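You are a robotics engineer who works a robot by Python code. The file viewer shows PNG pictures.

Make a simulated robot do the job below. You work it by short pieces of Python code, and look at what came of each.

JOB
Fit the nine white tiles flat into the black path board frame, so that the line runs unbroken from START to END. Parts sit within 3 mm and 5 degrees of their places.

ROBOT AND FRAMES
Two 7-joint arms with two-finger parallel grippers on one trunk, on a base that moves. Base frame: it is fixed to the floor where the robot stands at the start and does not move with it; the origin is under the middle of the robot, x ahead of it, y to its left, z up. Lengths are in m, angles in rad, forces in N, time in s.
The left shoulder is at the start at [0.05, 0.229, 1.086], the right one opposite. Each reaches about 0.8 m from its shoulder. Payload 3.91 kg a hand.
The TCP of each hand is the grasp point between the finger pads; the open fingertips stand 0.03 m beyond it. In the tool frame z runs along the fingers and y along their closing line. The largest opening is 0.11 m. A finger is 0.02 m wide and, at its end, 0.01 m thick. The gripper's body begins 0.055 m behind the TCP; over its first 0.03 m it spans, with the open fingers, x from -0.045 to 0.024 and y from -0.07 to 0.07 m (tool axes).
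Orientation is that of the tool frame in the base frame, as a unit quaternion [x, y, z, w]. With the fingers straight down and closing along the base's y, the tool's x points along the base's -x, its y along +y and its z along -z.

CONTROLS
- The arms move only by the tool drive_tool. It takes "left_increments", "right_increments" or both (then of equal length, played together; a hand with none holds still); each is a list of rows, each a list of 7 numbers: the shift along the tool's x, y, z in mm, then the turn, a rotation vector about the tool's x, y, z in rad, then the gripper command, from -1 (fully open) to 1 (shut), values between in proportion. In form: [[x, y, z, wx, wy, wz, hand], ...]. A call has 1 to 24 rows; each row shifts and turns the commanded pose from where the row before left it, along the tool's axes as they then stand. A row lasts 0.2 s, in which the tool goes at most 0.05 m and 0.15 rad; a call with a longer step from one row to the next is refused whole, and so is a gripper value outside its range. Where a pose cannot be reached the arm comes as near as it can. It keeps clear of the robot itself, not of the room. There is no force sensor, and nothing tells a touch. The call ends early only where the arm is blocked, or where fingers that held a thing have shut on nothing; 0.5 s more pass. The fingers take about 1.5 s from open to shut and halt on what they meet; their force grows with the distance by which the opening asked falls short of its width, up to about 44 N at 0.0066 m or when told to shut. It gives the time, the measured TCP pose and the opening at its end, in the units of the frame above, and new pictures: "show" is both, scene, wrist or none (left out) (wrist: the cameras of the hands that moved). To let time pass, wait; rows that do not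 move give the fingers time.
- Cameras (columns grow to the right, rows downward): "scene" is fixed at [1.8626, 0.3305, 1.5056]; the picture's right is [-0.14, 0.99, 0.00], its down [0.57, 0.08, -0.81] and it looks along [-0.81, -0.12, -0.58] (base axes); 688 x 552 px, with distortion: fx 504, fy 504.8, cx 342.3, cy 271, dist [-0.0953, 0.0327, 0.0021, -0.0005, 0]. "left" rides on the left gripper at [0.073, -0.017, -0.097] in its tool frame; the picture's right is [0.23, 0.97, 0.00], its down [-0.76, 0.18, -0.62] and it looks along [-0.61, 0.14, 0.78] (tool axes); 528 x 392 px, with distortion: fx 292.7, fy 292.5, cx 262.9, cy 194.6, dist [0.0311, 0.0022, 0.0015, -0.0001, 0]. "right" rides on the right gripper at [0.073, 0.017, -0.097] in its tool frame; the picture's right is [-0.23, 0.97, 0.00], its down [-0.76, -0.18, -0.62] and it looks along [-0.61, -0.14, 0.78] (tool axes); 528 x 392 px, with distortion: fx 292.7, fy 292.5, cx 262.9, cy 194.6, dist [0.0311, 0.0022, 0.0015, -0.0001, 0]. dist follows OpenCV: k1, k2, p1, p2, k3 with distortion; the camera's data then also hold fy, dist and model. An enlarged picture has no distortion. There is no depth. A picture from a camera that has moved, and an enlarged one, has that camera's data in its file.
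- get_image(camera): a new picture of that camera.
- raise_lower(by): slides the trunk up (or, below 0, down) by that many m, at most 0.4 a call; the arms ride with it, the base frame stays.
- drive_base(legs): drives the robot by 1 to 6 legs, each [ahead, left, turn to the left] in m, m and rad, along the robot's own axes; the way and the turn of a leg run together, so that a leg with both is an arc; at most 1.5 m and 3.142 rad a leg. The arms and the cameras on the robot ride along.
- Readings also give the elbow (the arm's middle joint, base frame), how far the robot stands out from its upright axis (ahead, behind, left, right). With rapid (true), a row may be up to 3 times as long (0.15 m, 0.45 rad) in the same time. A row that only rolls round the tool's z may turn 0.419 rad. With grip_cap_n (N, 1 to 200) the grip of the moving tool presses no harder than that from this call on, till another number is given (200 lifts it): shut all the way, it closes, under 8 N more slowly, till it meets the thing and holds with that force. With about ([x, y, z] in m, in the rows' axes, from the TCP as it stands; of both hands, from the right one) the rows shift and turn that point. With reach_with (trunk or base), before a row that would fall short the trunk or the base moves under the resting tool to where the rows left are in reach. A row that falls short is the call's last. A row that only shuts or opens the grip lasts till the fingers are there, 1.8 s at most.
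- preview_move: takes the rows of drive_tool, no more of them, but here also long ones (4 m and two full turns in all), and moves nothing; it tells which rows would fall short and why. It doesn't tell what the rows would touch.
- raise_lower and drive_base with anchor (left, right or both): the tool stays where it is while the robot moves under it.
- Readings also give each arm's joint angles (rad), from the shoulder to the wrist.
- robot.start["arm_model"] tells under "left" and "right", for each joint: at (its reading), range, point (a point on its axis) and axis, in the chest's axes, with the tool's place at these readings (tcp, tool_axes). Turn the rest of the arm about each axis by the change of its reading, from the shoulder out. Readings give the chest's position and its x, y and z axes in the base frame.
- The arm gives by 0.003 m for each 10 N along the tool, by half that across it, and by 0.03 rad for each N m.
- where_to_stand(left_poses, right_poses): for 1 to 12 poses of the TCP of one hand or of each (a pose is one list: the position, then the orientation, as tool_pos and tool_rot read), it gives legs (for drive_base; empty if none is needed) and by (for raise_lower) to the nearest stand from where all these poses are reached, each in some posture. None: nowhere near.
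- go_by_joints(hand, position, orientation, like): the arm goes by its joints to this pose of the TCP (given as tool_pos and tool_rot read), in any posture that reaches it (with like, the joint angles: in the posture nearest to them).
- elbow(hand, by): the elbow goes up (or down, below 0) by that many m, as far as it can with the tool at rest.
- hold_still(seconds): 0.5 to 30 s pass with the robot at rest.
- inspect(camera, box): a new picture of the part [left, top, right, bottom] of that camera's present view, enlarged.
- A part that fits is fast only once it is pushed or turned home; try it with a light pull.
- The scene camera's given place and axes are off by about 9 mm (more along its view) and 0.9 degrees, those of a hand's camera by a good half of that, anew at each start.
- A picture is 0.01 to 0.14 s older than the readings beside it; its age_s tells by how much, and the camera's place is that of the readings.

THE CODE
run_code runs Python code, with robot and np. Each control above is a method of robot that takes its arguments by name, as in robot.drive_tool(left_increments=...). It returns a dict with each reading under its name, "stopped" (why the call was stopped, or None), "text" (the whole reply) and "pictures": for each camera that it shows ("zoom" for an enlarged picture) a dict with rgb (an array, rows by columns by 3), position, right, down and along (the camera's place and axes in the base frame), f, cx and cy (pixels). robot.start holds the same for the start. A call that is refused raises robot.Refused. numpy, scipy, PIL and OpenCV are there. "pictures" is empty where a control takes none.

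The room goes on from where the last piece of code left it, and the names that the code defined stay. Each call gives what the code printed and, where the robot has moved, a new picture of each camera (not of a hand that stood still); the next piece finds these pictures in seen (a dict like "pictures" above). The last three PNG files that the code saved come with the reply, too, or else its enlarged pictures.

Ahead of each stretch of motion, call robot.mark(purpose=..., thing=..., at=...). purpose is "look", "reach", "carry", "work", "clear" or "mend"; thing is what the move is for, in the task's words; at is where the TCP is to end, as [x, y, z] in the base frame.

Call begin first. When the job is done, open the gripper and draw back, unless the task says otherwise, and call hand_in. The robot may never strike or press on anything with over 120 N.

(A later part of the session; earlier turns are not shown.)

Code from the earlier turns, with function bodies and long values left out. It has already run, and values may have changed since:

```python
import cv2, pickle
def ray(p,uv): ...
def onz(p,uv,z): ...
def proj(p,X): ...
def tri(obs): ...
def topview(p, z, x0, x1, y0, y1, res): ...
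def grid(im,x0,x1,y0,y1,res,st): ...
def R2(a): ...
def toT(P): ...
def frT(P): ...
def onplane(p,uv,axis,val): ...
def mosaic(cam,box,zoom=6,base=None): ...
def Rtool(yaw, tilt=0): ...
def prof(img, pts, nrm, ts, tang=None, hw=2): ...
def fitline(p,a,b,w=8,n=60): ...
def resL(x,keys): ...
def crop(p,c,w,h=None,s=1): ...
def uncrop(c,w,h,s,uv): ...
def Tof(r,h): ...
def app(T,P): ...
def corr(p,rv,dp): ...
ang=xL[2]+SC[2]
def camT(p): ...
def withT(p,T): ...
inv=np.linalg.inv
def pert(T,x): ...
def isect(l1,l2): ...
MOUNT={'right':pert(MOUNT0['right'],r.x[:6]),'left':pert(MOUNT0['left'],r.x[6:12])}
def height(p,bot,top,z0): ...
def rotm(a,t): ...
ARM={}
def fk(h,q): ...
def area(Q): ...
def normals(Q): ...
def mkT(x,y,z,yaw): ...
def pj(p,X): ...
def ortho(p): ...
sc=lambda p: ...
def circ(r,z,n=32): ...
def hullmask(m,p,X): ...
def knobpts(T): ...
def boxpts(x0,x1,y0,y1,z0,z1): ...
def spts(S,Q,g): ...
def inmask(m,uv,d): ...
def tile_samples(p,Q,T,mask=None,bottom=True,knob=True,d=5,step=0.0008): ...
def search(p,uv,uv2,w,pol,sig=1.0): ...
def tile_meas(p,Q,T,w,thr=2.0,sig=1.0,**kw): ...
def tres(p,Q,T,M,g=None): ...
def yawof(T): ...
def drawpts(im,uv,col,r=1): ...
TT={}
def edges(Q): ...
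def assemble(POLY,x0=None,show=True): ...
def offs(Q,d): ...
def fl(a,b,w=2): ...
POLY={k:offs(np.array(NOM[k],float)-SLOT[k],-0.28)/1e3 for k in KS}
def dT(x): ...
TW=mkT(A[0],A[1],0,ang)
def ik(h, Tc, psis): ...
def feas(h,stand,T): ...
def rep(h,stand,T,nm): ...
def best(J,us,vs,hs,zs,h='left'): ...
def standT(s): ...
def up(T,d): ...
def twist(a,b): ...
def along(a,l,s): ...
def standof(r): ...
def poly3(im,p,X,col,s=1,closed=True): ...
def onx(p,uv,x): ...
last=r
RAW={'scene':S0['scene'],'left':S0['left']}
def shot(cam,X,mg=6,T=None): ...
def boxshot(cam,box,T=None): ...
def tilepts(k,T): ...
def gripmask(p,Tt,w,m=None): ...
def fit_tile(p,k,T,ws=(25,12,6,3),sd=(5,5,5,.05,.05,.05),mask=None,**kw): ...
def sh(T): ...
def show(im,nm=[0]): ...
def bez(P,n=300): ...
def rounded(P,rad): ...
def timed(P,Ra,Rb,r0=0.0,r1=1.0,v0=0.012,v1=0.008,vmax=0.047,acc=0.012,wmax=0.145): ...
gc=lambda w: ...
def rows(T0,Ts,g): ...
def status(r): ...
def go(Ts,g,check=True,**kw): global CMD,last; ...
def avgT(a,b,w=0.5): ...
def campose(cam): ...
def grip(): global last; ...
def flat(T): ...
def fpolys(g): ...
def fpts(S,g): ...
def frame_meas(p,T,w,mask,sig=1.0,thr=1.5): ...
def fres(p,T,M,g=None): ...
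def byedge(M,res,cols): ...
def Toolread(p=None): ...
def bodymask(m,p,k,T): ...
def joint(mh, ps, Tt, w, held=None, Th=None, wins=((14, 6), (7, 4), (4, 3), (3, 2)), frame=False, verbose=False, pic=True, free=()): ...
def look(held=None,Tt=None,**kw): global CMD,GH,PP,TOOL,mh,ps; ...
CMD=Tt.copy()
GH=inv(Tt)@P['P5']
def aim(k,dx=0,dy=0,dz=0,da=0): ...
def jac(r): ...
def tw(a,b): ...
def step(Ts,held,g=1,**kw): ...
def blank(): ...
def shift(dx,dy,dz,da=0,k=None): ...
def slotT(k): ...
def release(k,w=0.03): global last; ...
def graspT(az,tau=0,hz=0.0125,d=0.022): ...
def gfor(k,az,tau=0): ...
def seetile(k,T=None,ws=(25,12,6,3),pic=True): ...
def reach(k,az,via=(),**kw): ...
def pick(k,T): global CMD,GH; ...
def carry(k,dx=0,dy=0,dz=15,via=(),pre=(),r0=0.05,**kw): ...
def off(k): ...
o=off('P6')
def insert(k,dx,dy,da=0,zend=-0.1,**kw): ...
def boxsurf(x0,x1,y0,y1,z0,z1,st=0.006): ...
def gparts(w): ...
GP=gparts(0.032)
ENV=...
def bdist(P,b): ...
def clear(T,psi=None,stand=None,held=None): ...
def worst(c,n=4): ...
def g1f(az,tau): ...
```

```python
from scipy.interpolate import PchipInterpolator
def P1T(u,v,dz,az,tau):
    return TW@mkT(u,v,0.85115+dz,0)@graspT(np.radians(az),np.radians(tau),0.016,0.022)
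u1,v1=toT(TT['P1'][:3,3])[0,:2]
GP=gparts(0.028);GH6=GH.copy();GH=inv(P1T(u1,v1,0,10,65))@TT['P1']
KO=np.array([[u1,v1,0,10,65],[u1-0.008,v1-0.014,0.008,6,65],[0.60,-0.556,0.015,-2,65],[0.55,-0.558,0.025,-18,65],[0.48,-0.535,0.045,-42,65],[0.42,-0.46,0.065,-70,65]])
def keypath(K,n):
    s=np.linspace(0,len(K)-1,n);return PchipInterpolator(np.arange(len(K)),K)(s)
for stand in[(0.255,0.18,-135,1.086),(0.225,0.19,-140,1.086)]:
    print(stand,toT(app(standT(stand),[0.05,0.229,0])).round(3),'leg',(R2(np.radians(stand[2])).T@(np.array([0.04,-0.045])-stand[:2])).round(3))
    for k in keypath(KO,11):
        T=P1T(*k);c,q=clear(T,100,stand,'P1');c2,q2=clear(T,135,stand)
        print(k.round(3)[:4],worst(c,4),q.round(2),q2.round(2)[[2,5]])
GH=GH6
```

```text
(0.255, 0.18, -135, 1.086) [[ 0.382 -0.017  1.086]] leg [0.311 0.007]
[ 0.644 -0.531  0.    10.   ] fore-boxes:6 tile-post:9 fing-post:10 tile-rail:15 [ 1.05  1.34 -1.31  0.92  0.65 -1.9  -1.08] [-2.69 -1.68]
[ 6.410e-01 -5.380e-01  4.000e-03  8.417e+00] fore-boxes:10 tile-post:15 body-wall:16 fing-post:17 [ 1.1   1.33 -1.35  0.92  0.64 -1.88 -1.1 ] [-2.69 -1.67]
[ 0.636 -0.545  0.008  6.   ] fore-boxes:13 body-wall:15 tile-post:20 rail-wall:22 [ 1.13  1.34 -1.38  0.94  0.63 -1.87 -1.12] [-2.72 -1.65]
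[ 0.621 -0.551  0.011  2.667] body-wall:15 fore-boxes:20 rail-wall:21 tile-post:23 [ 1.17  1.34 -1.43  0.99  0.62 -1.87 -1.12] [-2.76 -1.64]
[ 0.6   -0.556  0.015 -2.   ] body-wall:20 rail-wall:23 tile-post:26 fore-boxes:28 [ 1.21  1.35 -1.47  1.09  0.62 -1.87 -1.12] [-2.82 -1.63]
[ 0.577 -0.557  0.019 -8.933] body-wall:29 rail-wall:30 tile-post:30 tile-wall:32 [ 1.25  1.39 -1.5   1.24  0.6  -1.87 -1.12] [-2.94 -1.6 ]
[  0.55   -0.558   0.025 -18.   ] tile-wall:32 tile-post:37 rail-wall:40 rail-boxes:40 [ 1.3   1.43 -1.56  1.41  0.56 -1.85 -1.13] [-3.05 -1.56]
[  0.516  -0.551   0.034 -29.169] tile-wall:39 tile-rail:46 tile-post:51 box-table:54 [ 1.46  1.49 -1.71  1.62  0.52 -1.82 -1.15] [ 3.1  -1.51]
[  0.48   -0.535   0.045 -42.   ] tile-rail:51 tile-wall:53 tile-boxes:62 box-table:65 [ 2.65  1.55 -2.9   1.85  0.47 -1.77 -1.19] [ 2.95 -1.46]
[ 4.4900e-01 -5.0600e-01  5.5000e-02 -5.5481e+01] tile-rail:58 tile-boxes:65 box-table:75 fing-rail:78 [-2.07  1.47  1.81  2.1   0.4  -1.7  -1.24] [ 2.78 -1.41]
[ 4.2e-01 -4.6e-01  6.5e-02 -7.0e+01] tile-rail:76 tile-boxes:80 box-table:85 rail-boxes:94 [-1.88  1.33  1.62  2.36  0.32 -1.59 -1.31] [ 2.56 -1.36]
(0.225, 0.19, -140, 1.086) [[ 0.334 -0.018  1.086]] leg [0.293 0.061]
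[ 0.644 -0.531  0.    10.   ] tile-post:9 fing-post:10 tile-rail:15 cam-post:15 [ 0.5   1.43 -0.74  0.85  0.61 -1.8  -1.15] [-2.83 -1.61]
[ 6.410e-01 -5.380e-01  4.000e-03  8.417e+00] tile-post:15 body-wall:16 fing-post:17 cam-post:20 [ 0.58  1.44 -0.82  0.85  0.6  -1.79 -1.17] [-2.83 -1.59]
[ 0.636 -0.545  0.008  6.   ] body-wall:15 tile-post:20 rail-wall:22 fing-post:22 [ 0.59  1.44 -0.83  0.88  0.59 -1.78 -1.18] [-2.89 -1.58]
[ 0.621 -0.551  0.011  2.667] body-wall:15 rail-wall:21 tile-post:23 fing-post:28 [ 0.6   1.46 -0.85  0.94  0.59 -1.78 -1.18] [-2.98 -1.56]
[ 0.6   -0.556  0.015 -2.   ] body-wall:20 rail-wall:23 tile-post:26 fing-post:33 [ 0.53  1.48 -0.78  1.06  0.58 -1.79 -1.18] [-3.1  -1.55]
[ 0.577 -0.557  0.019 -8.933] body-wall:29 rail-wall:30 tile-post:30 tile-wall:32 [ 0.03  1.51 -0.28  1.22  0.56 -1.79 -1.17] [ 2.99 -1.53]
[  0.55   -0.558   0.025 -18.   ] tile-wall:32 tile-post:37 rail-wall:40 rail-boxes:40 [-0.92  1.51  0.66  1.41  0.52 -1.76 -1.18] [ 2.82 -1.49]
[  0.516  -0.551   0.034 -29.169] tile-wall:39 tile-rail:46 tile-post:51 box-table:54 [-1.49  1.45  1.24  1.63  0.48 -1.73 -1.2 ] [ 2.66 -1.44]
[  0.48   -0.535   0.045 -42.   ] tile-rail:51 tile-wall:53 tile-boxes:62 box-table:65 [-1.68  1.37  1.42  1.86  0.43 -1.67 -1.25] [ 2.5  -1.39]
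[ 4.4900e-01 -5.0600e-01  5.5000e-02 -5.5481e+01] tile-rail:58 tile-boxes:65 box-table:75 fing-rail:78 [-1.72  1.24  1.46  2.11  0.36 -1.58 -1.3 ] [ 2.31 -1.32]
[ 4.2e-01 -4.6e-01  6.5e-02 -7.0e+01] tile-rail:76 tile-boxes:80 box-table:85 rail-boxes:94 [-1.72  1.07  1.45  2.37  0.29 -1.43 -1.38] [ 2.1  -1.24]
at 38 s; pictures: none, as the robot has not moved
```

```python
def simq(q,Tcs,Wt=np.ones(7),sub=3,h='left'):
    q=np.array(q,float);out=[];lo=ARM[h]['lo']+0.01;hi=ARM[h]['hi']-0.01;T0=fk(h,q)[0]
    for T1 in Tcs:
        for s in np.r_[np.linspace(0,1,sub+1)[1:],1]:
            Tg=avgT(T0,T1,s);T,Pj,Ax=fk(h,q);J=np.vstack([np.cross(Ax,T[:3,3]-Pj).T,Ax.T]);e=tw(T,Tg);w=Wt.copy()
            for _ in range(3):
                dq=w*(J.T@np.linalg.solve((J*w)@J.T+1e-5*np.eye(6),e));bad=((q+dq<lo)|(q+dq>hi))&(w>0)
                if not bad.any():break
                w[bad]=0
            q=np.clip(q+np.clip(dq,-.3,.3),lo,hi)
        T,Pj,_=fk(h,q);out.append((q.copy(),Pj[3],np.linalg.norm(tw(T,T1)*[1,1,1,.1,.1,.1])));T0=T1
    return out
Ts=standT(standof(last));q=[2.321,1.148,-2.147,1.604,1.861,-1.688,-0.749]
for qn in([2.025,1.286,-2.115,1.782,1.67,-1.445,-0.696],[2.047,0.799,-2.042,2.286,1.754,-1.272,1.176],[1.881,1.124,-2.103,1.056,1.817,-1.421,0.3],[2.1,0.628,-2.025,2.363,1.791,-1.19,2.108]):
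    a,b=fk('left',np.array(q))[0],fk('left',np.array(qn))[0];print(simq(q,[avgT(a,b,s) for s in np.linspace(0,1,12)[1:]])[-1][0].round(2),np.round(qn,2));q=qn
```

```text
[ 2.14  1.26 -2.26  1.78  1.7  -1.4  -0.7 ] [ 2.02  1.29 -2.12  1.78  1.67 -1.44 -0.7 ]
[ 2.02  0.81 -2.02  2.29  1.75 -1.29  1.18] [ 2.05  0.8  -2.04  2.29  1.75 -1.27  1.18]
[ 1.92  1.11 -2.18  1.06  1.86 -1.4   0.29] [ 1.88  1.12 -2.1   1.06  1.82 -1.42  0.3 ]
[ 2.02  0.66 -1.94  2.36  1.76 -1.26  2.12] [ 2.1   0.63 -2.02  2.36  1.79 -1.19  2.11]
at 38 s; pictures: none, as the robot has not moved
```

```python
def simpath(q,Tw,stands,held=None,tag=''):
    stands=[stands]*len(Tw) if np.ndim(stands)==1 else stands
    res=simq(q,[inv(standT(s))@T for s,T in zip(stands,Tw)]);cl={};Q=np.array([r[0] for r in res]);ez=9;ch=9
    for (qq,E,e),s,T in zip(res,stands,Tw):
        c,_=clear(T,held=held);E=toT(app(standT(s),E))[0];W=app(inv(TW)@T,[0,0,-.19])[0];ez=min(ez,E[2]);ch=min(ch,np.linalg.norm(np.linspace(W,E,5)[:,:2]-np.array(s[:2]),axis=1).min())
        for en,b in ENV.items():c['fore-'+en]=float((bdist(np.linspace(W,E,30),b)-np.linspace(.038,.046,30)).min())
        for k,v in c.items():cl[k]=min(cl.get(k,9),v)
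    mg=np.minimum(Q-ARM['left']['lo'],ARM['left']['hi']-Q).min(0)
    print(tag,'q',Q[-1].round(2),'marg j%d %.2f'%(mg.argmin()+1,mg.min()),'step %.2f'%abs(np.diff(np.vstack([q,Q]),axis=0)).max(),'err %.0f'%(max(r[2] for r in res)*1e3),'elbz %.2f chest %.2f'%(ez,ch),worst(cl,3))
    return Q[-1]
def arcst(a,b,n=10):
    l=twist(np.array(a),np.array(b));return [np.r_[along(np.array(a),l,s),a[3]+(b[3]-a[3])*s] for s in np.linspace(0,1,n+1)[1:]]
def hop(Ta,Tb):
    a,b=Ta[:3,3],Tb[:3,3];hz=max(a[2],b[2])+0.055
    return timed(rounded([a,np.r_[a[:2],hz],np.r_[b[:2],hz],b],0.038),Ta[:3,:3],Tb[:3,:3],0.05,0.92)
GH=inv(P1T(u1,v1,0,10,65))@TT['P1']
s1=standof(last);L1b=np.array([0.205,0.165,-126,1.086])
Vp=P1T(0.47,-0.46,0.05,-5,45)
TA=standT(s1)@inv(standT(L1b))@Vp;print(sh(inv(TW)@TA))
pA=timed(rounded([CMD[:3,3],CMD[:3,3]+[0,0,0.05],TA[:3,3]],0.035),CMD[:3,:3],TA[:3,:3],0.08,1,v1=0.02)
q=simpath(last['left_joint angles'],pA,s1,tag='A')
KI=np.array([[0.47,-0.46,0.05,-5,45],[0.52,-0.525,0.025,0,58],[0.575,-0.545,0.012,7,65],[0.615,-0.536,0.006,10,65],[u1,v1,0,10,65]])
q=simpath(q,[P1T(*k) for k in keypath(KI,17)[1:]],L1b,tag='C')
KO=np.array([[u1,v1,0,10,65],[u1-0.008,v1-0.014,0.008,6,65],[0.60,-0.556,0.015,-2,65],[0.55,-0.558,0.025,-15,65],[0.47,-0.545,0.045,-35,65],[0.39,-0.48,0.075,-55,65]])
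qD=simpath(q,[P1T(*k) for k in keypath(KO,16)[1:]],L1b,'P1',tag='D');TD=P1T(*KO[-1])
for L2 in([0.44,0.32,-110,1.086],[0.44,0.31,-110,1.16],[0.43,0.29,-104,1.2]):
    print(L2,toT(app(standT(L2),[0.05,0.229,0])).round(3))
    q=simpath(qD,[TD]*10,arcst(L1b,L2),tag=' E');Tc=aim('P1')
    q=simpath(q,hop(up(TD,-0.05),Tc),L2,tag=' F')
    for k,az in(('P3',20),('P9',-50),('P4',90),('P8',10),('P2',100),('P7',90)):
        g=gfor(k,az);q=simpath(q,hop(Tc,TT[k]@g),L2,tag=' '+k+' pick ');Tc=slotT(k)@g;q=simpath(q,hop(TT[k]@g,Tc),L2,tag=' '+k+' place')
GH=GH6
```

```text
[508.2, -468.64, 943.51, 158.08, -25.53, 65.48]
A q [ 2.28  1.26 -2.47  1.67  1.23 -1.93 -0.77] marg j6 0.01 step 0.27 err 0 elbz 1.14 chest 0.32 fing-boxes:2 fing-rail:39 rail-boxes:41
C q [ 1.76  1.07 -2.56  0.83  1.23 -1.63 -0.98] marg j3 0.01 step 0.12 err 0 elbz 1.10 chest 0.53 fing-post:10 body-wall:11 cam-post:15
D q [ 2.31  1.32 -2.55  2.15  0.56 -1.79 -1.11] marg j3 0.01 step 0.16 err 0 elbz 1.10 chest 0.49 tile-post:13 body-wall:15 fing-post:15
[0.44, 0.32, -110, 1.086] [[0.638 0.195 1.086]]
 E q [ 1.69 -0.02 -2.15  0.69  0.98 -1.46 -1.34] marg j3 0.07 step 0.36 err 52 elbz 1.10 chest 0.41 box-table:95 rail-table:114 body-table:122
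 F q [ 1.97 -0.14 -2.24  2.2   0.86 -1.75 -0.47] marg j3 0.17 step 0.59 err 22 elbz 1.06 chest 0.22 box-table:27 rail-table:45 body-table:55
 P3 pick  q [ 1.77  0.9  -1.82  1.91  1.66 -1.44  0.11] marg j6 0.23 step 0.11 err 0 elbz 1.12 chest 0.22 box-table:45 rail-table:63 body-table:72
 P3 place q [ 1.69  0.34 -1.74  1.39  1.71 -1.47 -0.63] marg j6 0.45 step 0.14 err 0 elbz 1.12 chest 0.46 rail-table:107 box-table:107 body-table:130
 P9 pick  q [ 1.67  0.74 -1.74  1.33  1.67 -1.49 -1.51] marg j6 0.40 step 0.20 err 0 elbz 1.11 chest 0.46 cam-boxes:23 wrist-boxes:72 body-boxes:74
 P9 place q [ 1.65 -0.25 -1.79  0.55  1.81 -1.51  0.7 ] marg j2 0.15 step 0.19 err 0 elbz 1.10 chest 0.37 cam-boxes:25 body-boxes:74 rail-boxes:76
 P4 pick  q [ 1.96  1.63 -1.95  2.3   1.56 -1.59  1.02] marg j2 0.15 step 0.31 err 0 elbz 1.08 chest 0.37 rail-table:101 box-table:101 body-table:124
 P4 place q [ 1.67  0.09 -1.73  1.07  1.73 -1.49 -1.17] marg j4 0.21 step 0.19 err 0 elbz 1.08 chest 0.43 rail-table:107 box-table:107 body-table:130
 P8 pick  q [ 1.93  1.88 -1.84  2.1   1.51 -1.68 -0.82] marg j6 0.16 step 0.19 err 0 elbz 1.05 chest 0.43 rail-table:101 box-table:101 body-table:124
 P8 place q [ 1.7  -0.13 -1.79  0.95  1.82 -1.46  0.88] marg j6 0.17 step 0.22 err 0 elbz 1.05 chest 0.39 rail-table:107 box-table:107 body-table:130
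 P2 pick  q [ 2.05  1.92 -1.87  1.63  1.42 -1.73  0.24] marg j6 0.09 step 0.21 err 0 elbz 1.04 chest 0.39 rail-table:101 box-table:101 body-table:124
 P2 place q [ 1.77  0.36 -1.81  1.61  1.75 -1.4  -0.28] marg j6 0.09 step 0.15 err 0 elbz 1.04 chest 0.44 rail-table:107 box-table:107 body-table:130
 P7 pick  q [ 1.89  1.43 -1.98  0.9   1.66 -1.53 -0.19] marg j6 0.27 step 0.21 err 0 elbz 1.10 chest 0.44 box-boxes:93 rail-table:101 box-table:101
 P7 place q [ 1.74 -0.08 -1.79  1.2   1.82 -1.42  0.4 ] marg j6 0.27 step 0.20 err 0 elbz 1.10 chest 0.40 box-boxes:93 rail-table:107 box-table:107
[0.44, 0.31, -110, 1.16] [[0.638 0.185 1.16 ]]
 E q [ 1.49 -0.12 -2.23  0.37  0.97 -1.28 -1.37] marg j3 0.07 step 0.37 err 24 elbz 1.12 chest 0.40 box-table:95 rail-table:114 body-table:122
 F q [ 1.72 -0.21 -2.37  2.08  0.71 -1.82 -0.41] marg j6 0.18 step 0.57 err 47 elbz 1.12 chest 0.21 box-table:27 rail-table:45 body-table:55
 P3 pick  q [ 1.51  0.9  -1.73  1.92  1.46 -1.38  0.15] marg j6 0.15 step 0.11 err 0 elbz 1.14 chest 0.21 box-table:45 rail-table:63 body-table:72
 P3 place q [ 1.51  0.34 -1.69  1.41  1.53 -1.42 -0.59] marg j6 0.50 step 0.14 err 0 elbz 1.14 chest 0.46 rail-table:107 box-table:107 body-table:130
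 P9 pick  q [ 1.49  0.75 -1.69  1.35  1.55 -1.39 -1.48] marg j6 0.50 step 0.20 err 0 elbz 1.14 chest 0.46 cam-boxes:23 wrist-boxes:72 body-boxes:74
 P9 place q [ 1.48 -0.24 -1.69  0.59  1.6  -1.44  0.74] marg j2 0.16 step 0.19 err 0 elbz 1.13 chest 0.37 cam-boxes:25 body-boxes:74 rail-boxes:76
 P4 pick  q [ 1.55  1.62 -1.85  2.3   1.37 -1.35  1.06] marg j2 0.17 step 0.29 err 0 elbz 1.14 chest 0.37 rail-table:101 box-table:101 body-table:124
 P4 place q [ 1.5   0.1  -1.7   1.09  1.57 -1.42 -1.13] marg j4 0.18 step 0.19 err 0 elbz 1.14 chest 0.43 rail-table:107 box-table:107 body-table:130
 P8 pick  q [ 1.6   1.87 -1.85  2.1   1.43 -1.36 -0.8 ] marg j4 0.31 step 0.18 err 0 elbz 1.15 chest 0.43 rail-table:101 box-table:101 body-table:124
 P8 place q [ 1.5  -0.13 -1.71  0.96  1.58 -1.43  0.92] marg j4 0.26 step 0.23 err 0 elbz 1.13 chest 0.39 rail-table:107 box-table:107 body-table:130
 P2 pick  q [ 1.66  1.9  -1.86  1.63  1.53 -1.37  0.26] marg j2 0.28 step 0.21 err 0 elbz 1.14 chest 0.39 rail-table:101 box-table:101 body-table:124
 P2 place q [ 1.53  0.37 -1.73  1.62  1.52 -1.4  -0.23] marg j4 0.34 step 0.15 err 0 elbz 1.14 chest 0.44 rail-table:107 box-table:107 body-table:130
 P7 pick  q [ 1.52  1.45 -1.81  0.93  1.74 -1.34 -0.19] marg j6 0.48 step 0.20 err 0 elbz 1.15 chest 0.44 box-boxes:93 rail-table:101 box-table:101
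 P7 place q [ 1.51 -0.08 -1.72  1.21  1.57 -1.41  0.45] marg j2 0.32 step 0.19 err 0 elbz 1.14 chest 0.40 box-boxes:93 rail-table:107 box-table:107
[0.43, 0.29, -104, 1.2] [[0.64  0.186 1.2  ]]
 E q [ 1.36 -0.19 -1.83  0.37  0.52 -1.31 -1.38] marg j3 0.07 step 0.48 err 35 elbz 1.13 chest 0.38 box-table:95 rail-table:114 body-table:122
 F q [ 0.59  0.2  -1.6   1.98 -0.57 -1.85 -1.61] marg j6 0.02 step 0.44 err 43 elbz 0.94 chest 0.19 box-table:27 rail-table:45 fore-table:48
 P3 pick  q [ 0.35 -0.37  0.18  1.73 -0.45 -1.99 -1.23] marg j6 0.02 step 0.18 err 73 elbz 0.90 chest 0.15 fore-table:41 box-table:45 rail-table:63
 P3 place q [ 0.62 -0.37 -0.25  1.3  -0.16 -1.99 -1.41] marg j6 0.02 step 0.11 err 95 elbz 0.94 chest 0.21 fore-table:76 rail-table:107 box-table:107
 P9 pick  q [ 0.69 -0.07 -0.3   1.37  0.19 -1.99 -1.74] marg j6 0.02 step 0.30 err 301 elbz 0.96 chest 0.23 cam-boxes:23 wrist-boxes:72 body-boxes:74
 P9 place q [ 1.35 -0.39 -1.56  0.48  1.39 -1.43  0.68] marg j6 0.01 step 0.39 err 1 elbz 1.00 chest 0.33 cam-boxes:25 body-boxes:74 rail-boxes:76
 P4 pick  q [ 1.19  1.46 -1.62  2.25  1.26 -1.27  1.08] marg j2 0.02 step 0.32 err 0 elbz 1.15 chest 0.34 rail-table:101 box-table:101 body-table:124
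 P4 place q [ 1.37 -0.03 -1.62  1.03  1.42 -1.43 -1.16] marg j4 0.21 step 0.19 err 0 elbz 1.14 chest 0.41 rail-table:107 box-table:107 body-table:130
 P8 pick  q [ 1.28  1.7  -1.71  2.05  1.4  -1.18 -0.77] marg j4 0.33 step 0.19 err 0 elbz 1.15 chest 0.41 rail-table:101 box-table:101 body-table:124
 P8 place q [ 1.33 -0.25 -1.59  0.89  1.36 -1.46  0.88] marg j2 0.15 step 0.22 err 0 elbz 1.13 chest 0.36 rail-table:107 box-table:107 body-table:130
 P2 pick  q [ 1.25  1.73 -1.67  1.59  1.62 -1.15  0.26] marg j2 0.16 step 0.22 err 0 elbz 1.14 chest 0.37 rail-table:101 box-table:101 body-table:124
 P2 place q [ 1.33  0.26 -1.61  1.57  1.33 -1.48 -0.27] marg j4 0.36 step 0.15 err 0 elbz 1.13 chest 0.42 rail-table:107 box-table:107 body-table:130
 P7 pick  q [ 1.21  1.3  -1.5   0.87  1.68 -1.3  -0.2 ] marg j6 0.44 step 0.20 err 0 elbz 1.13 chest 0.42 box-boxes:93 rail-table:101 box-table:101
 P7 place q [ 1.32 -0.19 -1.61  1.15  1.34 -1.48  0.4 ] marg j2 0.21 step 0.20 err 0 elbz 1.12 chest 0.37 box-boxes:93 rail-table:107 box-table:107
at 38 s; pictures: none, as the robot has not moved
```

```python
Vp=P1T(0.41,-0.44,0.05,0,38)
TA=standT(s1)@inv(standT(L1b))@Vp
pA=timed(rounded([CMD[:3,3],CMD[:3,3]+[0,0,0.052],TA[:3,3]],0.03),CMD[:3,:3],TA[:3,:3],0.08,1,v1=0.02)
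q=simpath(last['left_joint angles'],pA,s1,tag='A')
KI=np.array([[0.41,-0.44,0.05,0,38],[0.48,-0.52,0.03,0,54],[0.56,-0.54,0.012,6,64],[0.612,-0.535,0.006,9,65],[u1,v1,0,10,65]])
q=simpath(q,[P1T(*k) for k in keypath(KI,17)[1:]],L1b,tag='C')
Tr=Tof(last,'right');d=Tr[:3,:3].T@standT(s1)[:3,:3]@np.array([-0.05,-0.18,-0.02]);n=len(pA);wv=np.sin(np.pi*(np.arange(n)+.5)/n);wv/=wv.sum()
rr=[[float(a) for a in np.r_[d*1e3*w,0,0,0,-1]] for w in wv]
print(robot.preview_move(left_increments=rows(CMD,pA,gc(.028)),right_increments=rr)['text'])
release('P6',0.028)
robot.mark(purpose='reach',thing='white tile P1',at=P1T(*KI[-1])[:3,3].tolist())
go(pA,gc(0.028),right_increments=rr)
def base(to,**kw):
    global last,CMD
    s0=standof(last);Tc=inv(standT(s0))@CMD
    last=robot.drive_base(legs=[twist(s0,np.array(to))],**kw)
    if 'anchor' not in kw:CMD=standT(standof(last))@Tc
    status(last);print('shoulder',toT(app(standT(standof(last)),[0.05,0.229,0])))
base(L1b)
```

```text
A q [ 2.13  1.2  -2.25  1.68  1.4  -1.96 -0.59] marg j6 0.02 step 0.26 err 0 elbz 1.14 chest 0.32 fing-boxes:58 fing-rail:67 rail-boxes:93
C q [ 1.73  1.09 -2.48  0.83  1.18 -1.66 -0.99] marg j6 0.07 step 0.12 err 0 elbz 1.10 chest 0.53 fing-post:10 cam-post:15 body-wall:17
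every row is in reach
t 38.6 stopped None tcp [ 0.261  -0.0838  0.8991] err [-0.83, 1.56, 2.24, 0.14, 0.12, 0.04] w 0.0282 q [2.065, 0.616, -2.049, 2.356, 1.742, -1.171, 2.121] elbow [ 0.451 -0.29   1.202] chest [   0.41     0.196 -139.35     1.086]
["left joints allow a turn about the tool's z of: [5.061, -0.873]"]
14 rows t 41.9 stopped None tcp [ 0.4565 -0.4371  0.9415] err [-2.0, -0.09, 3.24, 0.53, 0.16, 0.19] w 0.0282 q [2.124, 1.19, -2.265, 1.667, 1.405, -1.953, -0.588] elbow [ 0.62  -0.301  1.146] chest [   0.411    0.197 -139.35     1.086]
["left joints allow a turn about the tool's z of: [2.443, -3.491]", "right joints allow a turn about the tool's z of: [5.585, -0.349]"]
t 47.1 stopped stopped in leg 1: the robot was blocked (the scanner: something stands in the base's way); the commanded pose is now the measured one tcp [ 0.4281 -0.4365  0.9422] err [-3.26, -2.79, 2.0, 0.36, 0.06, 0.08] w 0.0282 q [2.126, 1.19, -2.265, 1.67, 1.403, -1.953, -0.586] elbow [ 0.569 -0.284  1.144] chest [   0.311    0.185 -132.692    1.087]
["stopped in leg 1: the robot was blocked (the scanner: something stands in the base's way); the commanded pose is now the measured one"]
shoulder [[ 0.44512724 -0.00699024  1.0867    ]]
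at 47 s; pictures: scene, right, left
```

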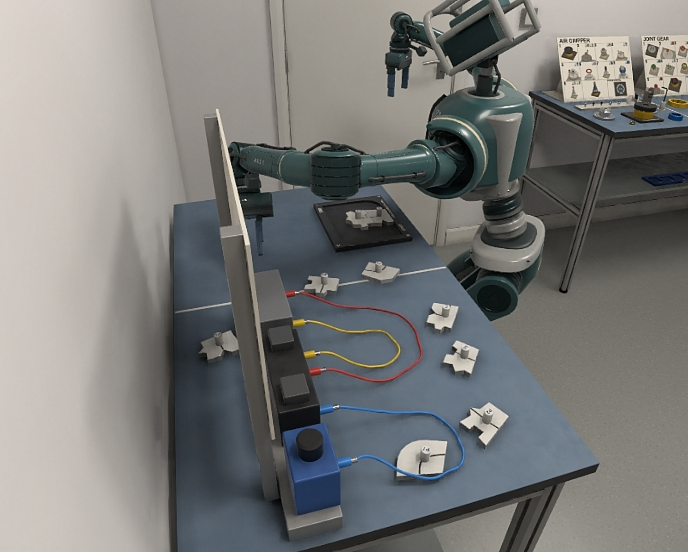

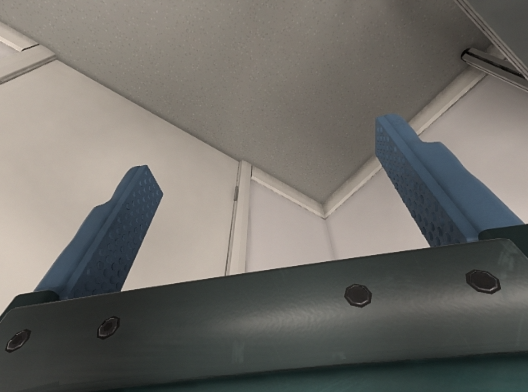

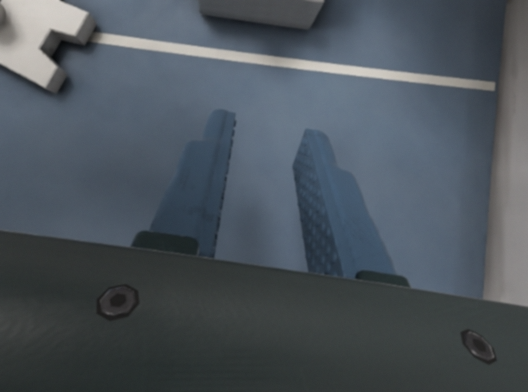

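```python
def fromread():
    T=Tof(last,'left');T[2,3]+=0.002;return T
CMD=fromread()
p=boxshot('left',[170,0,360,140]);show(cv2.resize(p['rgb'],None,fx=2,fy=2));pR=p
print(toT(onz(withT(RAW['left'],campose('left')),[(201,13),(307,30),(495,86)],0.85)))
s2=standof(last);k0=inv(TW)@CMD;kn=k0[:3,3]+k0[:3,2]*0.022;az0=np.degrees(np.arctan2(k0[1,2],k0[0,2]));print(kn,az0,np.degrees(np.arccos(-k0[2,2])))
for az,tau in((10,65),(10,62),(12,60)):
    KI=np.array([[kn[0],kn[1],kn[2]-0.87815,az0,38],[0.485,-0.52,0.03,-2,54],[0.56,-0.54,0.012,az-4,tau-1],[0.612,-0.535,0.006,az-1,tau],[u1,v1,0,az,tau]])
    q=simpath(last['left_joint angles'],[P1T(*k) for k in keypath(KI,17)[1:]],s2,tag='C')
    for psi in(100,110,120,130):
        for z in(1.086,1.15):
            c,qq=clear(P1T(*KI[-1]),psi,np.r_[s2[:3],z]);print('   ',psi,z,worst({k:v for k,v in c.items() if 'fore' in k},3),qq.round(2))
```

```text
[[ 0.5363217  -0.40072733  0.85      ]
 [ 0.53528489 -0.47089883  0.85      ]
 [ 0.51248757 -0.61352392  0.85      ]]
[ 0.44160885 -0.43797078  0.92687733] -6.107710429236167 38.05735420748297
C q [ 1.75  1.07 -2.48  0.87  1.25 -1.78 -0.89] marg j6 0.07 step 0.13 err 0 elbz 1.10 chest 0.53 fing-post:10 cam-post:15 body-wall:17
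    100 1.086 fore-boxes:-7 fore-wall:31 fore-panel:36 [ 1.26  1.17 -1.53  0.88  0.7  -1.97 -1.03]
    100 1.15 fore-boxes:15 fore-wall:31 fore-panel:46 [ 1.07  1.06 -1.39  0.71  0.67 -1.86 -1.  ]
    110 1.086 fore-boxes:4 fore-wall:31 fore-panel:37 [ 1.45  1.16 -1.86  0.88  0.88 -1.92 -0.98]
    110 1.15 fore-boxes:22 fore-wall:31 fore-panel:47 [ 1.19  1.06 -1.66  0.71  0.85 -1.82 -0.95]
    120 1.086 fore-boxes:14 fore-wall:31 fore-panel:40 [ 1.61  1.13 -2.16  0.88  1.05 -1.86 -0.93]
    120 1.15 fore-boxes:28 fore-wall:31 fore-panel:49 [ 1.31  1.05 -1.93  0.71  1.02 -1.77 -0.91]
    130 1.086 fore-boxes:23 fore-wall:31 fore-panel:45 [ 1.73  1.08 -2.43  0.88  1.22 -1.79 -0.9 ]
    130 1.15 fore-wall:31 fore-boxes:33 fore-panel:53 [ 1.41  1.02 -2.18  0.71  1.19 -1.72 -0.89]
C q [ 1.78  1.1  -2.47  0.9   1.25 -1.76 -0.9 ] marg j6 0.07 step 0.13 err 0 elbz 1.10 chest 0.53 cam-post:9 fing-post:10 rail-post:15
    100 1.086 fore-boxes:-5 fore-panel:32 fore-wall:32 [ 1.3   1.2  -1.55  0.9   0.75 -1.96 -1.03]
    100 1.15 fore-boxes:15 fore-wall:32 fore-panel:40 [ 1.08  1.09 -1.4   0.75  0.72 -1.85 -0.99]
    110 1.086 fore-boxes:6 fore-wall:32 fore-panel:33 [ 1.49  1.18 -1.89  0.9   0.92 -1.9  -0.97]
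    110 1.15 fore-boxes:22 fore-wall:32 fore-panel:41 [ 1.22  1.09 -1.68  0.75  0.89 -1.8  -0.94]
    120 1.086 fore-boxes:16 fore-wall:32 fore-panel:36 [ 1.66  1.15 -2.21  0.9   1.09 -1.84 -0.93]
    120 1.15 fore-boxes:27 fore-wall:32 fore-panel:43 [ 1.35  1.08 -1.96  0.75  1.06 -1.75 -0.91]
    130 1.086 fore-boxes:24 fore-wall:32 fore-panel:40 [ 1.79  1.1  -2.48  0.9   1.26 -1.76 -0.9 ]
    130 1.15 fore-wall:32 fore-boxes:33 fore-panel:47 [ 1.46  1.05 -2.22  0.75  1.23 -1.69 -0.88]
C q [ 1.77  1.09 -2.45  0.86  1.29 -1.77 -0.91] marg j6 0.07 step 0.13 err 0 elbz 1.10 chest 0.53 cam-post:8 fing-post:11 body-wall:13
    100 1.086 fore-boxes:-1 fore-wall:26 fore-panel:29 [ 1.32  1.19 -1.57  0.86  0.79 -1.95 -1.02]
    100 1.15 fore-boxes:18 fore-wall:26 fore-panel:38 [ 1.11  1.08 -1.42  0.71  0.76 -1.84 -0.99]
    110 1.086 fore-boxes:9 fore-wall:26 fore-panel:30 [ 1.51  1.17 -1.9   0.86  0.96 -1.89 -0.97]
    110 1.15 fore-boxes:23 fore-wall:26 fore-panel:39 [ 1.23  1.09 -1.69  0.71  0.93 -1.8  -0.95]
    120 1.086 fore-boxes:17 fore-wall:26 fore-panel:33 [ 1.66  1.14 -2.21  0.86  1.13 -1.83 -0.93]
    120 1.15 fore-wall:26 fore-boxes:28 fore-panel:41 [ 1.36  1.07 -1.96  0.71  1.1  -1.74 -0.92]
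    130 1.086 fore-boxes:25 fore-wall:26 fore-panel:38 [ 1.78  1.09 -2.47  0.86  1.3  -1.76 -0.91]
    130 1.15 fore-wall:26 fore-boxes:34 fore-panel:45 [ 1.46  1.04 -2.22  0.71  1.27 -1.69 -0.89]
at 47 s; pictures: v15.png
```

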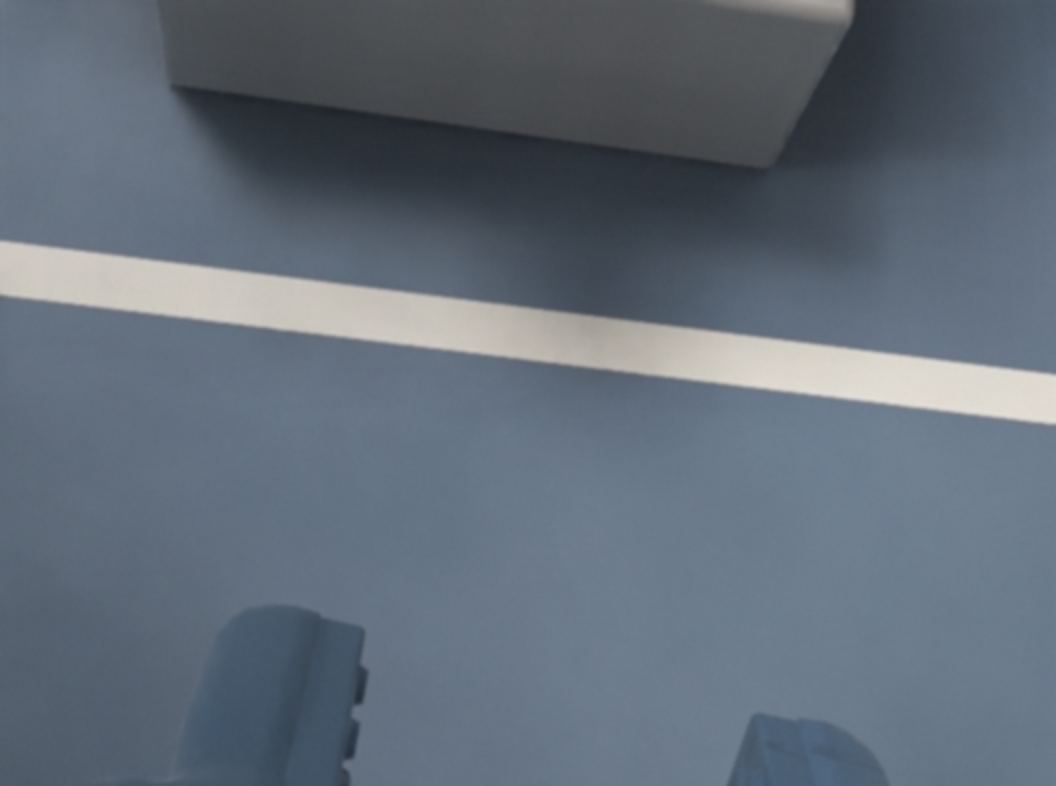

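```python
KI=np.array([[kn[0],kn[1],kn[2]-0.87815,az0,38],[0.485,-0.515,0.03,-2,54],[0.54,-0.538,0.016,4,63],[0.58,-0.538,0.009,8,65]])
s=np.linspace(0,1,9)[1:];path=[P1T(*k) for k in PchipInterpolator([0,0.45,0.75,1],KI)(s)]
simpath(last['left_joint angles'],path,s2,tag='C')
go(path,gc(0.028))
mh=withT(mosaic('left',[0,0,528,275],2.0),campose('left'));im=mh['rgb'].copy()
def drawbox(im,p,b,col=(0,255,0),s=1):
    P=frT(boxpts(*b))
    for i in range(8):
        for j in(1,2,4):
            if i&j==0:
                X=np.linspace(P[i],P[i|j],200);X=X[(X-p['position'])@p['along']>0.02]
                if len(X)>1:poly3(im,p,X,col,s,False)
for e in('post','rail','boxes'):drawbox(im,mh,ENV[e])
poly3(im,mh,app(TT['P1'],np.c_[POLY['P1'],np.full(10,0.0104)]),(255,0,0));show(im)
p=boxshot('scene',[150,230,300,380]);show(cv2.resize(p['rgb'],None,fx=1.5,fy=1.5))
```

```text
C q [ 1.73  0.95 -2.45  0.86  1.29 -1.84 -0.87] marg j6 0.07 step 0.13 err 0 elbz 1.10 chest 0.53 body-wall:17 fing-post:19 wrist-wall:24
8 rows t 49.2 stopped None tcp [ 0.5607 -0.5443  0.8933] err [-2.88, 3.56, 1.27, -0.36, 0.14, -0.2] w 0.0282 q [1.663, 0.97, -2.311, 0.831, 1.196, -1.866, -0.894] elbow [ 0.497 -0.314  1.093] chest [   0.31     0.186 -132.692    1.086]
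["left joints allow a turn about the tool's z of: [2.094, -4.014]"]
at 49 s; pictures: scene, left, v16.png, v17.png
```

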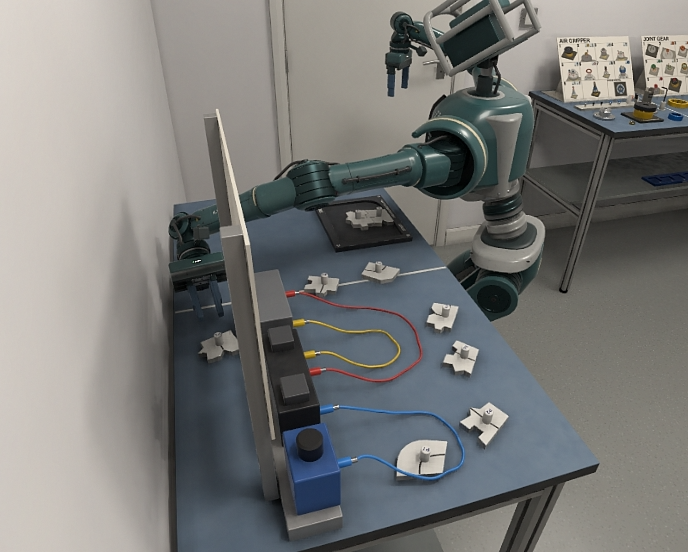

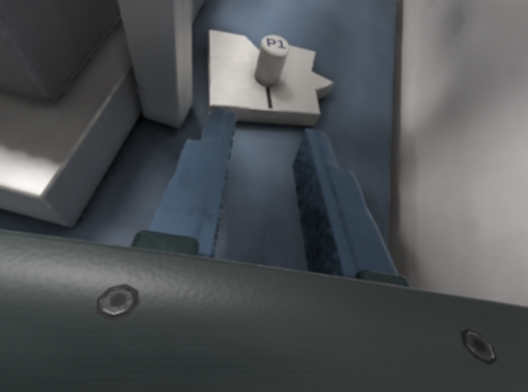

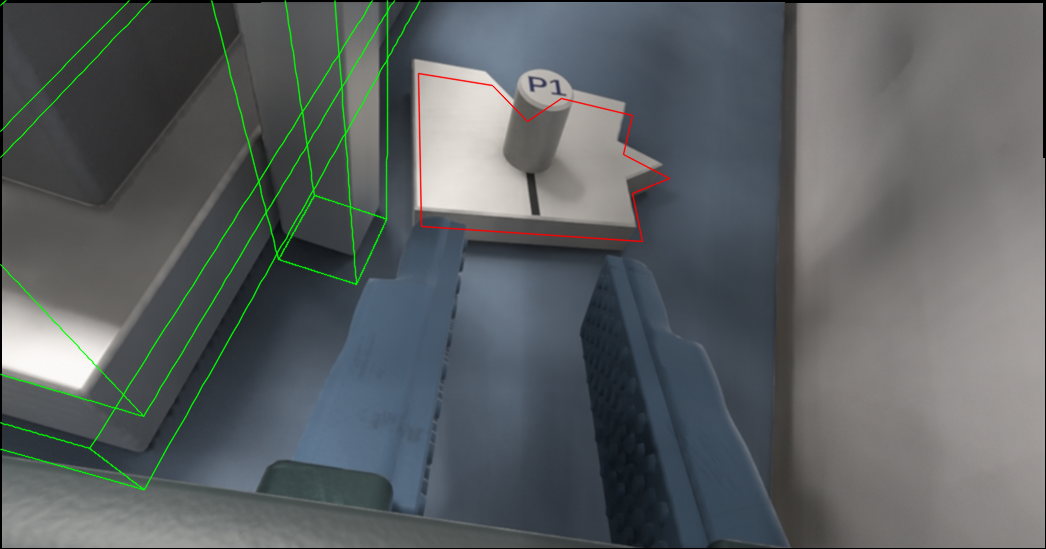

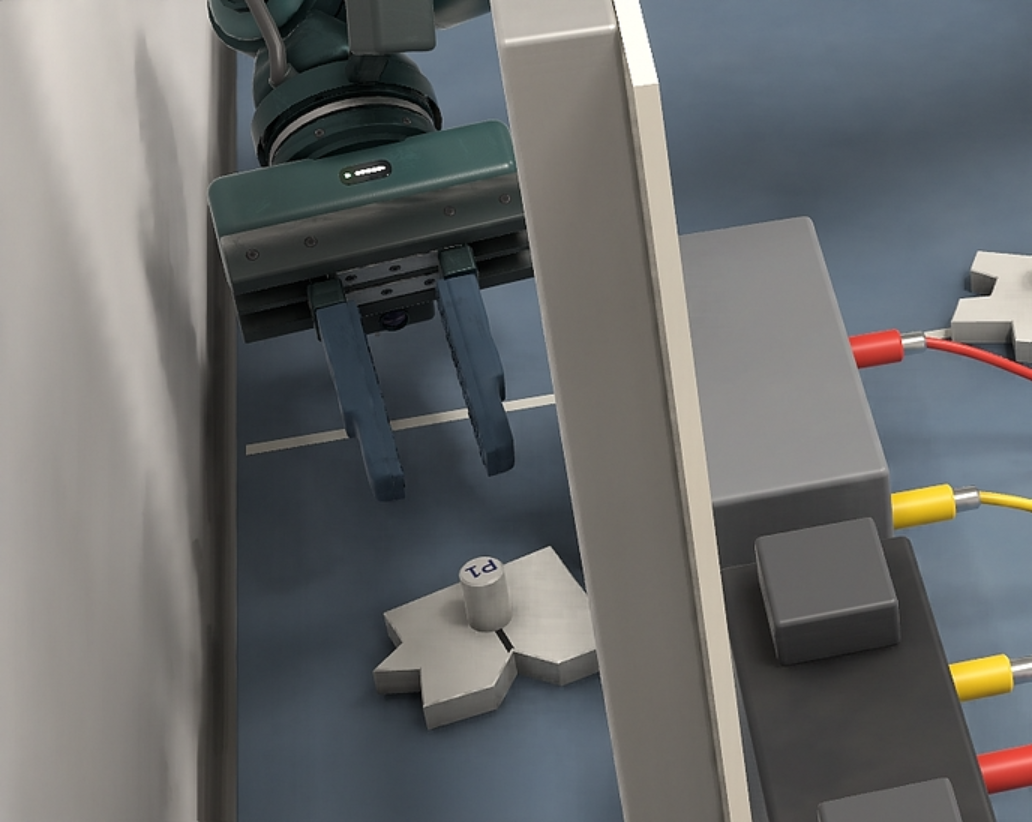

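```python
C0=CMD.copy();CMD=fromread()
T=seetile('P1',ws=(40,25,12,6,3));Tv=TT['P1']@inv(T)@CMD
print('vision-cmd',sh(inv(C0)@Tv),'vision-read',sh(inv(CMD)@Tv))
pv=withT(mh,Tv@MOUNT['left']);print('post',toT(onz(pv,[(281,232),(351,254)],0.85)),'rail',toT(onz(pv,[(143,451)],0.85)),'box',toT(onz(pv,[(98,206)],0.873)))
CMD=avgT(Tv,C0,0.25);Tg=P1T(u1,v1,0.0005,10,65)
path=timed(bez([CMD[:3,3],up(Tg,0.006)[:3,3]-Tg[:3,2]*[0.015,0.015,0],Tg[:3,3]]),CMD[:3,:3],Tg[:3,:3],v0=0.008,v1=0.003,acc=0.004)
simpath(last['left_joint angles'],path,s2,tag='C')
```

```text
P1 res 0.42 table [648.61, -531.89, 850.67, 0.31, -0.14, -71.51] in tool [-3.17, -0.69, 99.33, 96.77, 80.56, 61.91]
vision-cmd [-2.11, 1.53, -4.03, -0.38, -0.15, -0.32] vision-read [-1.03, -2.01, -4.47, -0.02, -0.29, -0.12]
post [[ 0.59877244 -0.47422542  0.85      ]
 [ 0.59899056 -0.49331539  0.85      ]] rail [[ 0.53335949 -0.47163035  0.85      ]] box [[ 0.57458973 -0.44888654  0.873     ]]
C q [ 1.69  1.1  -2.34  0.87  1.16 -1.82 -0.91] marg j6 0.14 step 0.03 err 0 elbz 1.09 chest 0.53 fing-post:10 cam-post:15 body-wall:16
at 49 s; pictures: v18.png
```

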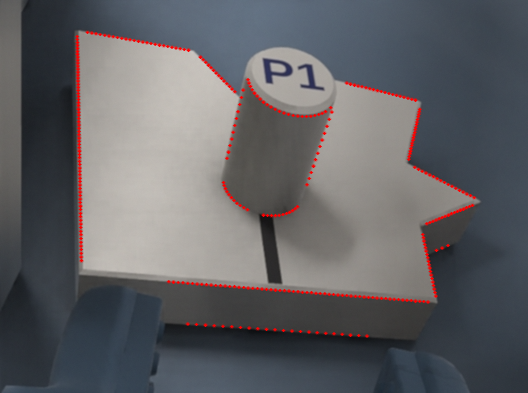

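```python
go(path,gc(0.028))
T=seetile('P1',ws=(25,12,6,3));Tv=TT['P1']@inv(T)@CMD
print('vision-goal',sh(inv(CMD)@Tv),worst(clear(Tv)[0],5))
print('knob mid in tool',app(inv(CMD)@T,[0,0,0.027])*1e3,'tip corners over tile',app(inv(T)@CMD,[[-.01,0,.03],[.01,0,.03]])*1e3)
p=boxshot('scene',[150,250,280,380]);show(p['rgb'])
```

```text
7 rows t 51.0 stopped None tcp [ 0.627  -0.5331  0.8869] err [0.36, -0.43, 3.25, 0.3, 0.21, 0.07] w 0.0282 q [1.635, 1.117, -2.244, 0.855, 1.1, -1.833, -0.932] elbow [ 0.544 -0.305  1.082] chest [   0.31     0.186 -132.692    1.086]
["left joints allow a turn about the tool's z of: [2.094, -4.014]"]
  P1 res 0.29 table [643.86, -531.36, 851.36, -0.54, -0.16, -72.06] in tool [-24.71, 0.8, 33.58, 94.2, 81.55, 59.86]
vision-goal [-0.36, -0.3, -0.08, 0.72, 0.26, 0.17] fing-post:10 cam-post:17 rail-post:19 body-wall:19 box-table:20
knob mid in tool [[-0.18992279  0.5827451  22.28376315]] tip corners over tile [[-0.27156002  2.96876754 14.86615509]
 [ 1.02728718 11.23818058 33.03012503]]
at 51 s; pictures: scene, left, v19.png, v20.png
```

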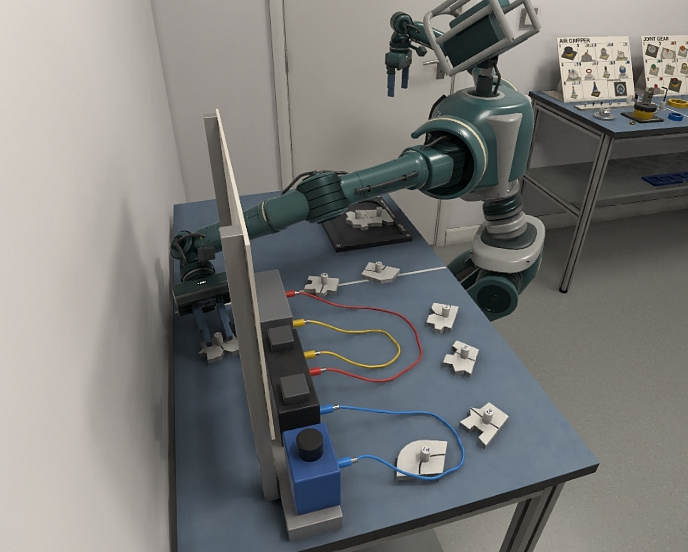

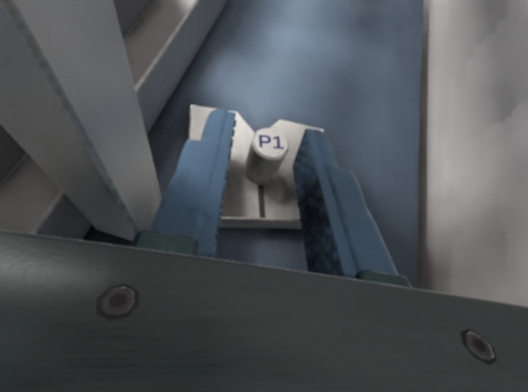

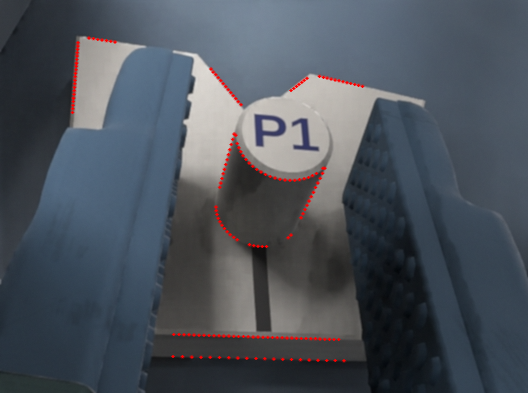

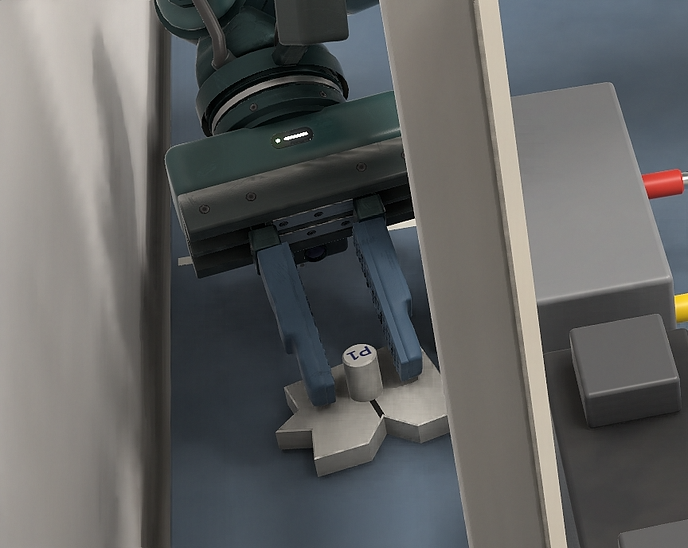

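```python
C0=CMD.copy();pick('P1',T);CMD=C0;GP=gparts(0.014)
KO=np.array([[u1,v1,0.0005,10,65],[u1-0.008,v1-0.013,0.009,6,65],[0.60,-0.553,0.017,-2,65],[0.55,-0.555,0.027,-16,65],[0.475,-0.535,0.047,-40,65],[0.41,-0.44,0.07,-66,65]])
path=[P1T(*k) for k in PchipInterpolator([0,0.16,0.3,0.46,0.72,1],KO)(np.linspace(0,1,16)[1:])]
print(np.abs(np.array(rows(CMD,path,1))).max(0))
qD=simpath(last['left_joint angles'],path,s2,'P1',tag='D');TD=path[-1]
L2=[0.44,0.32,-110,1.086]
q=simpath(qD,[TD]*10,arcst(s2,L2),tag=' E');Tc=aim('P1')
q=simpath(q,timed(rounded([TD[:3,3],up(Tc,0.06)[:3,3],Tc[:3,3]],0.04),TD[:3,:3],Tc[:3,:3]),L2,tag=' F')
```

```text
t 51.7 stopped None tcp [ 0.627 -0.533  0.887] err [0.82, -0.17, 3.34, -0.26, -0.04, -0.13] w 0.013 q [1.637, 1.117, -2.244, 0.857, 1.1, -1.833, -0.93] elbow [ 0.544 -0.305  1.082] chest [   0.31     0.186 -132.692    1.086]
["left joints allow a turn about the tool's z of: [2.094, -4.014]"]
  P1 res 0.2 table [643.66, -529.87, 850.8, 0.26, 0.3, -71.29] in tool [-24.99, 0.09, 33.84, 94.28, 81.69, 60.3]
[8.98070453e+00 6.02942175e+00 3.25428541e+01 9.82349349e-02
 6.49837209e-16 4.58077024e-02 1.00000000e+00]
D q [ 2.1   1.4  -2.33  2.3   0.47 -1.88 -1.14] marg j6 0.13 step 0.15 err 0 elbz 1.09 chest 0.45 tile-post:14 body-wall:16 cam-post:19
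 E q [ 1.71  0.2  -2.05  1.    0.77 -1.37 -1.33] marg j6 0.17 step 0.20 err 0 elbz 1.12 chest 0.45 box-table:90 rail-table:109 rail-boxes:113
 F q [ 1.72  0.01 -2.09  2.2   0.65 -1.96 -0.69] marg j6 0.02 step 0.18 err 0 elbz 1.12 chest 0.22 box-table:27 rail-table:45 body-table:55
at 52 s; pictures: scene, left, 230_zoom.png
```

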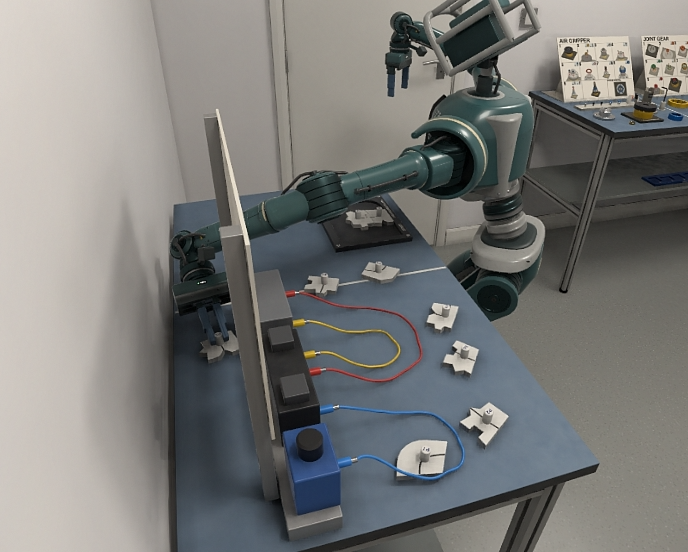

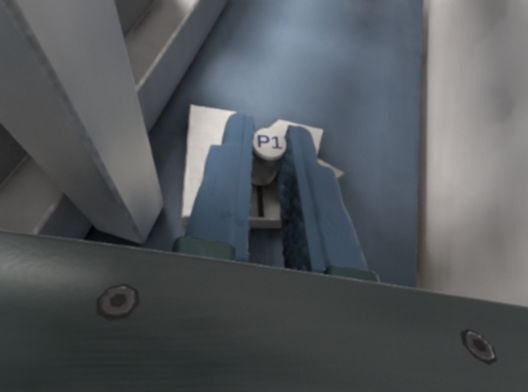

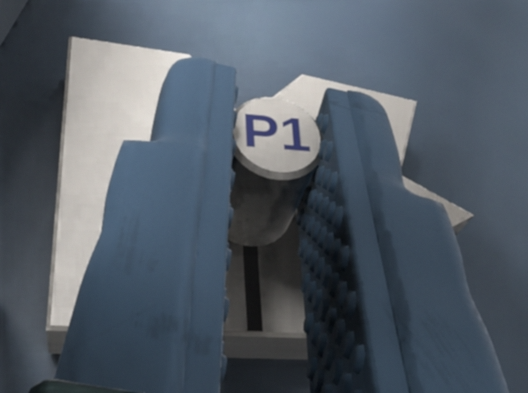

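```python
robot.mark(purpose='carry',thing='white tile P1',at=aim('P1')[:3,3].tolist())
r=go(path,1)
assert r['stopped'] is None and r['left_grip_width']>0.01
base([0.438,0.326,-110],anchor='left')
```

```text
15 rows t 55.2 stopped None tcp [ 0.4033 -0.423   0.9568] err [0.11, -0.79, 1.76, 0.14, -0.02, 0.07] w 0.013 q [1.991, 1.433, -2.204, 2.3, 0.443, -1.883, -1.183] elbow [ 0.628 -0.256  1.098] chest [   0.31     0.186 -132.692    1.086]
["left joints allow a turn about the tool's z of: [1.745, -4.189]"]
t 59.5 stopped None tcp [ 0.4102 -0.424   0.9556] err [0.63, -6.7, 5.71, 0.88, -0.43, -0.16] w 0.013 q [1.651, 0.225, -1.939, 0.977, 0.681, -1.388, -1.393] elbow [ 0.581 -0.104  1.103] chest [   0.437    0.325 -109.389    1.088]
shoulder [[0.63596274 0.20203514 1.0875    ]]
at 60 s; pictures: scene, right, left
```

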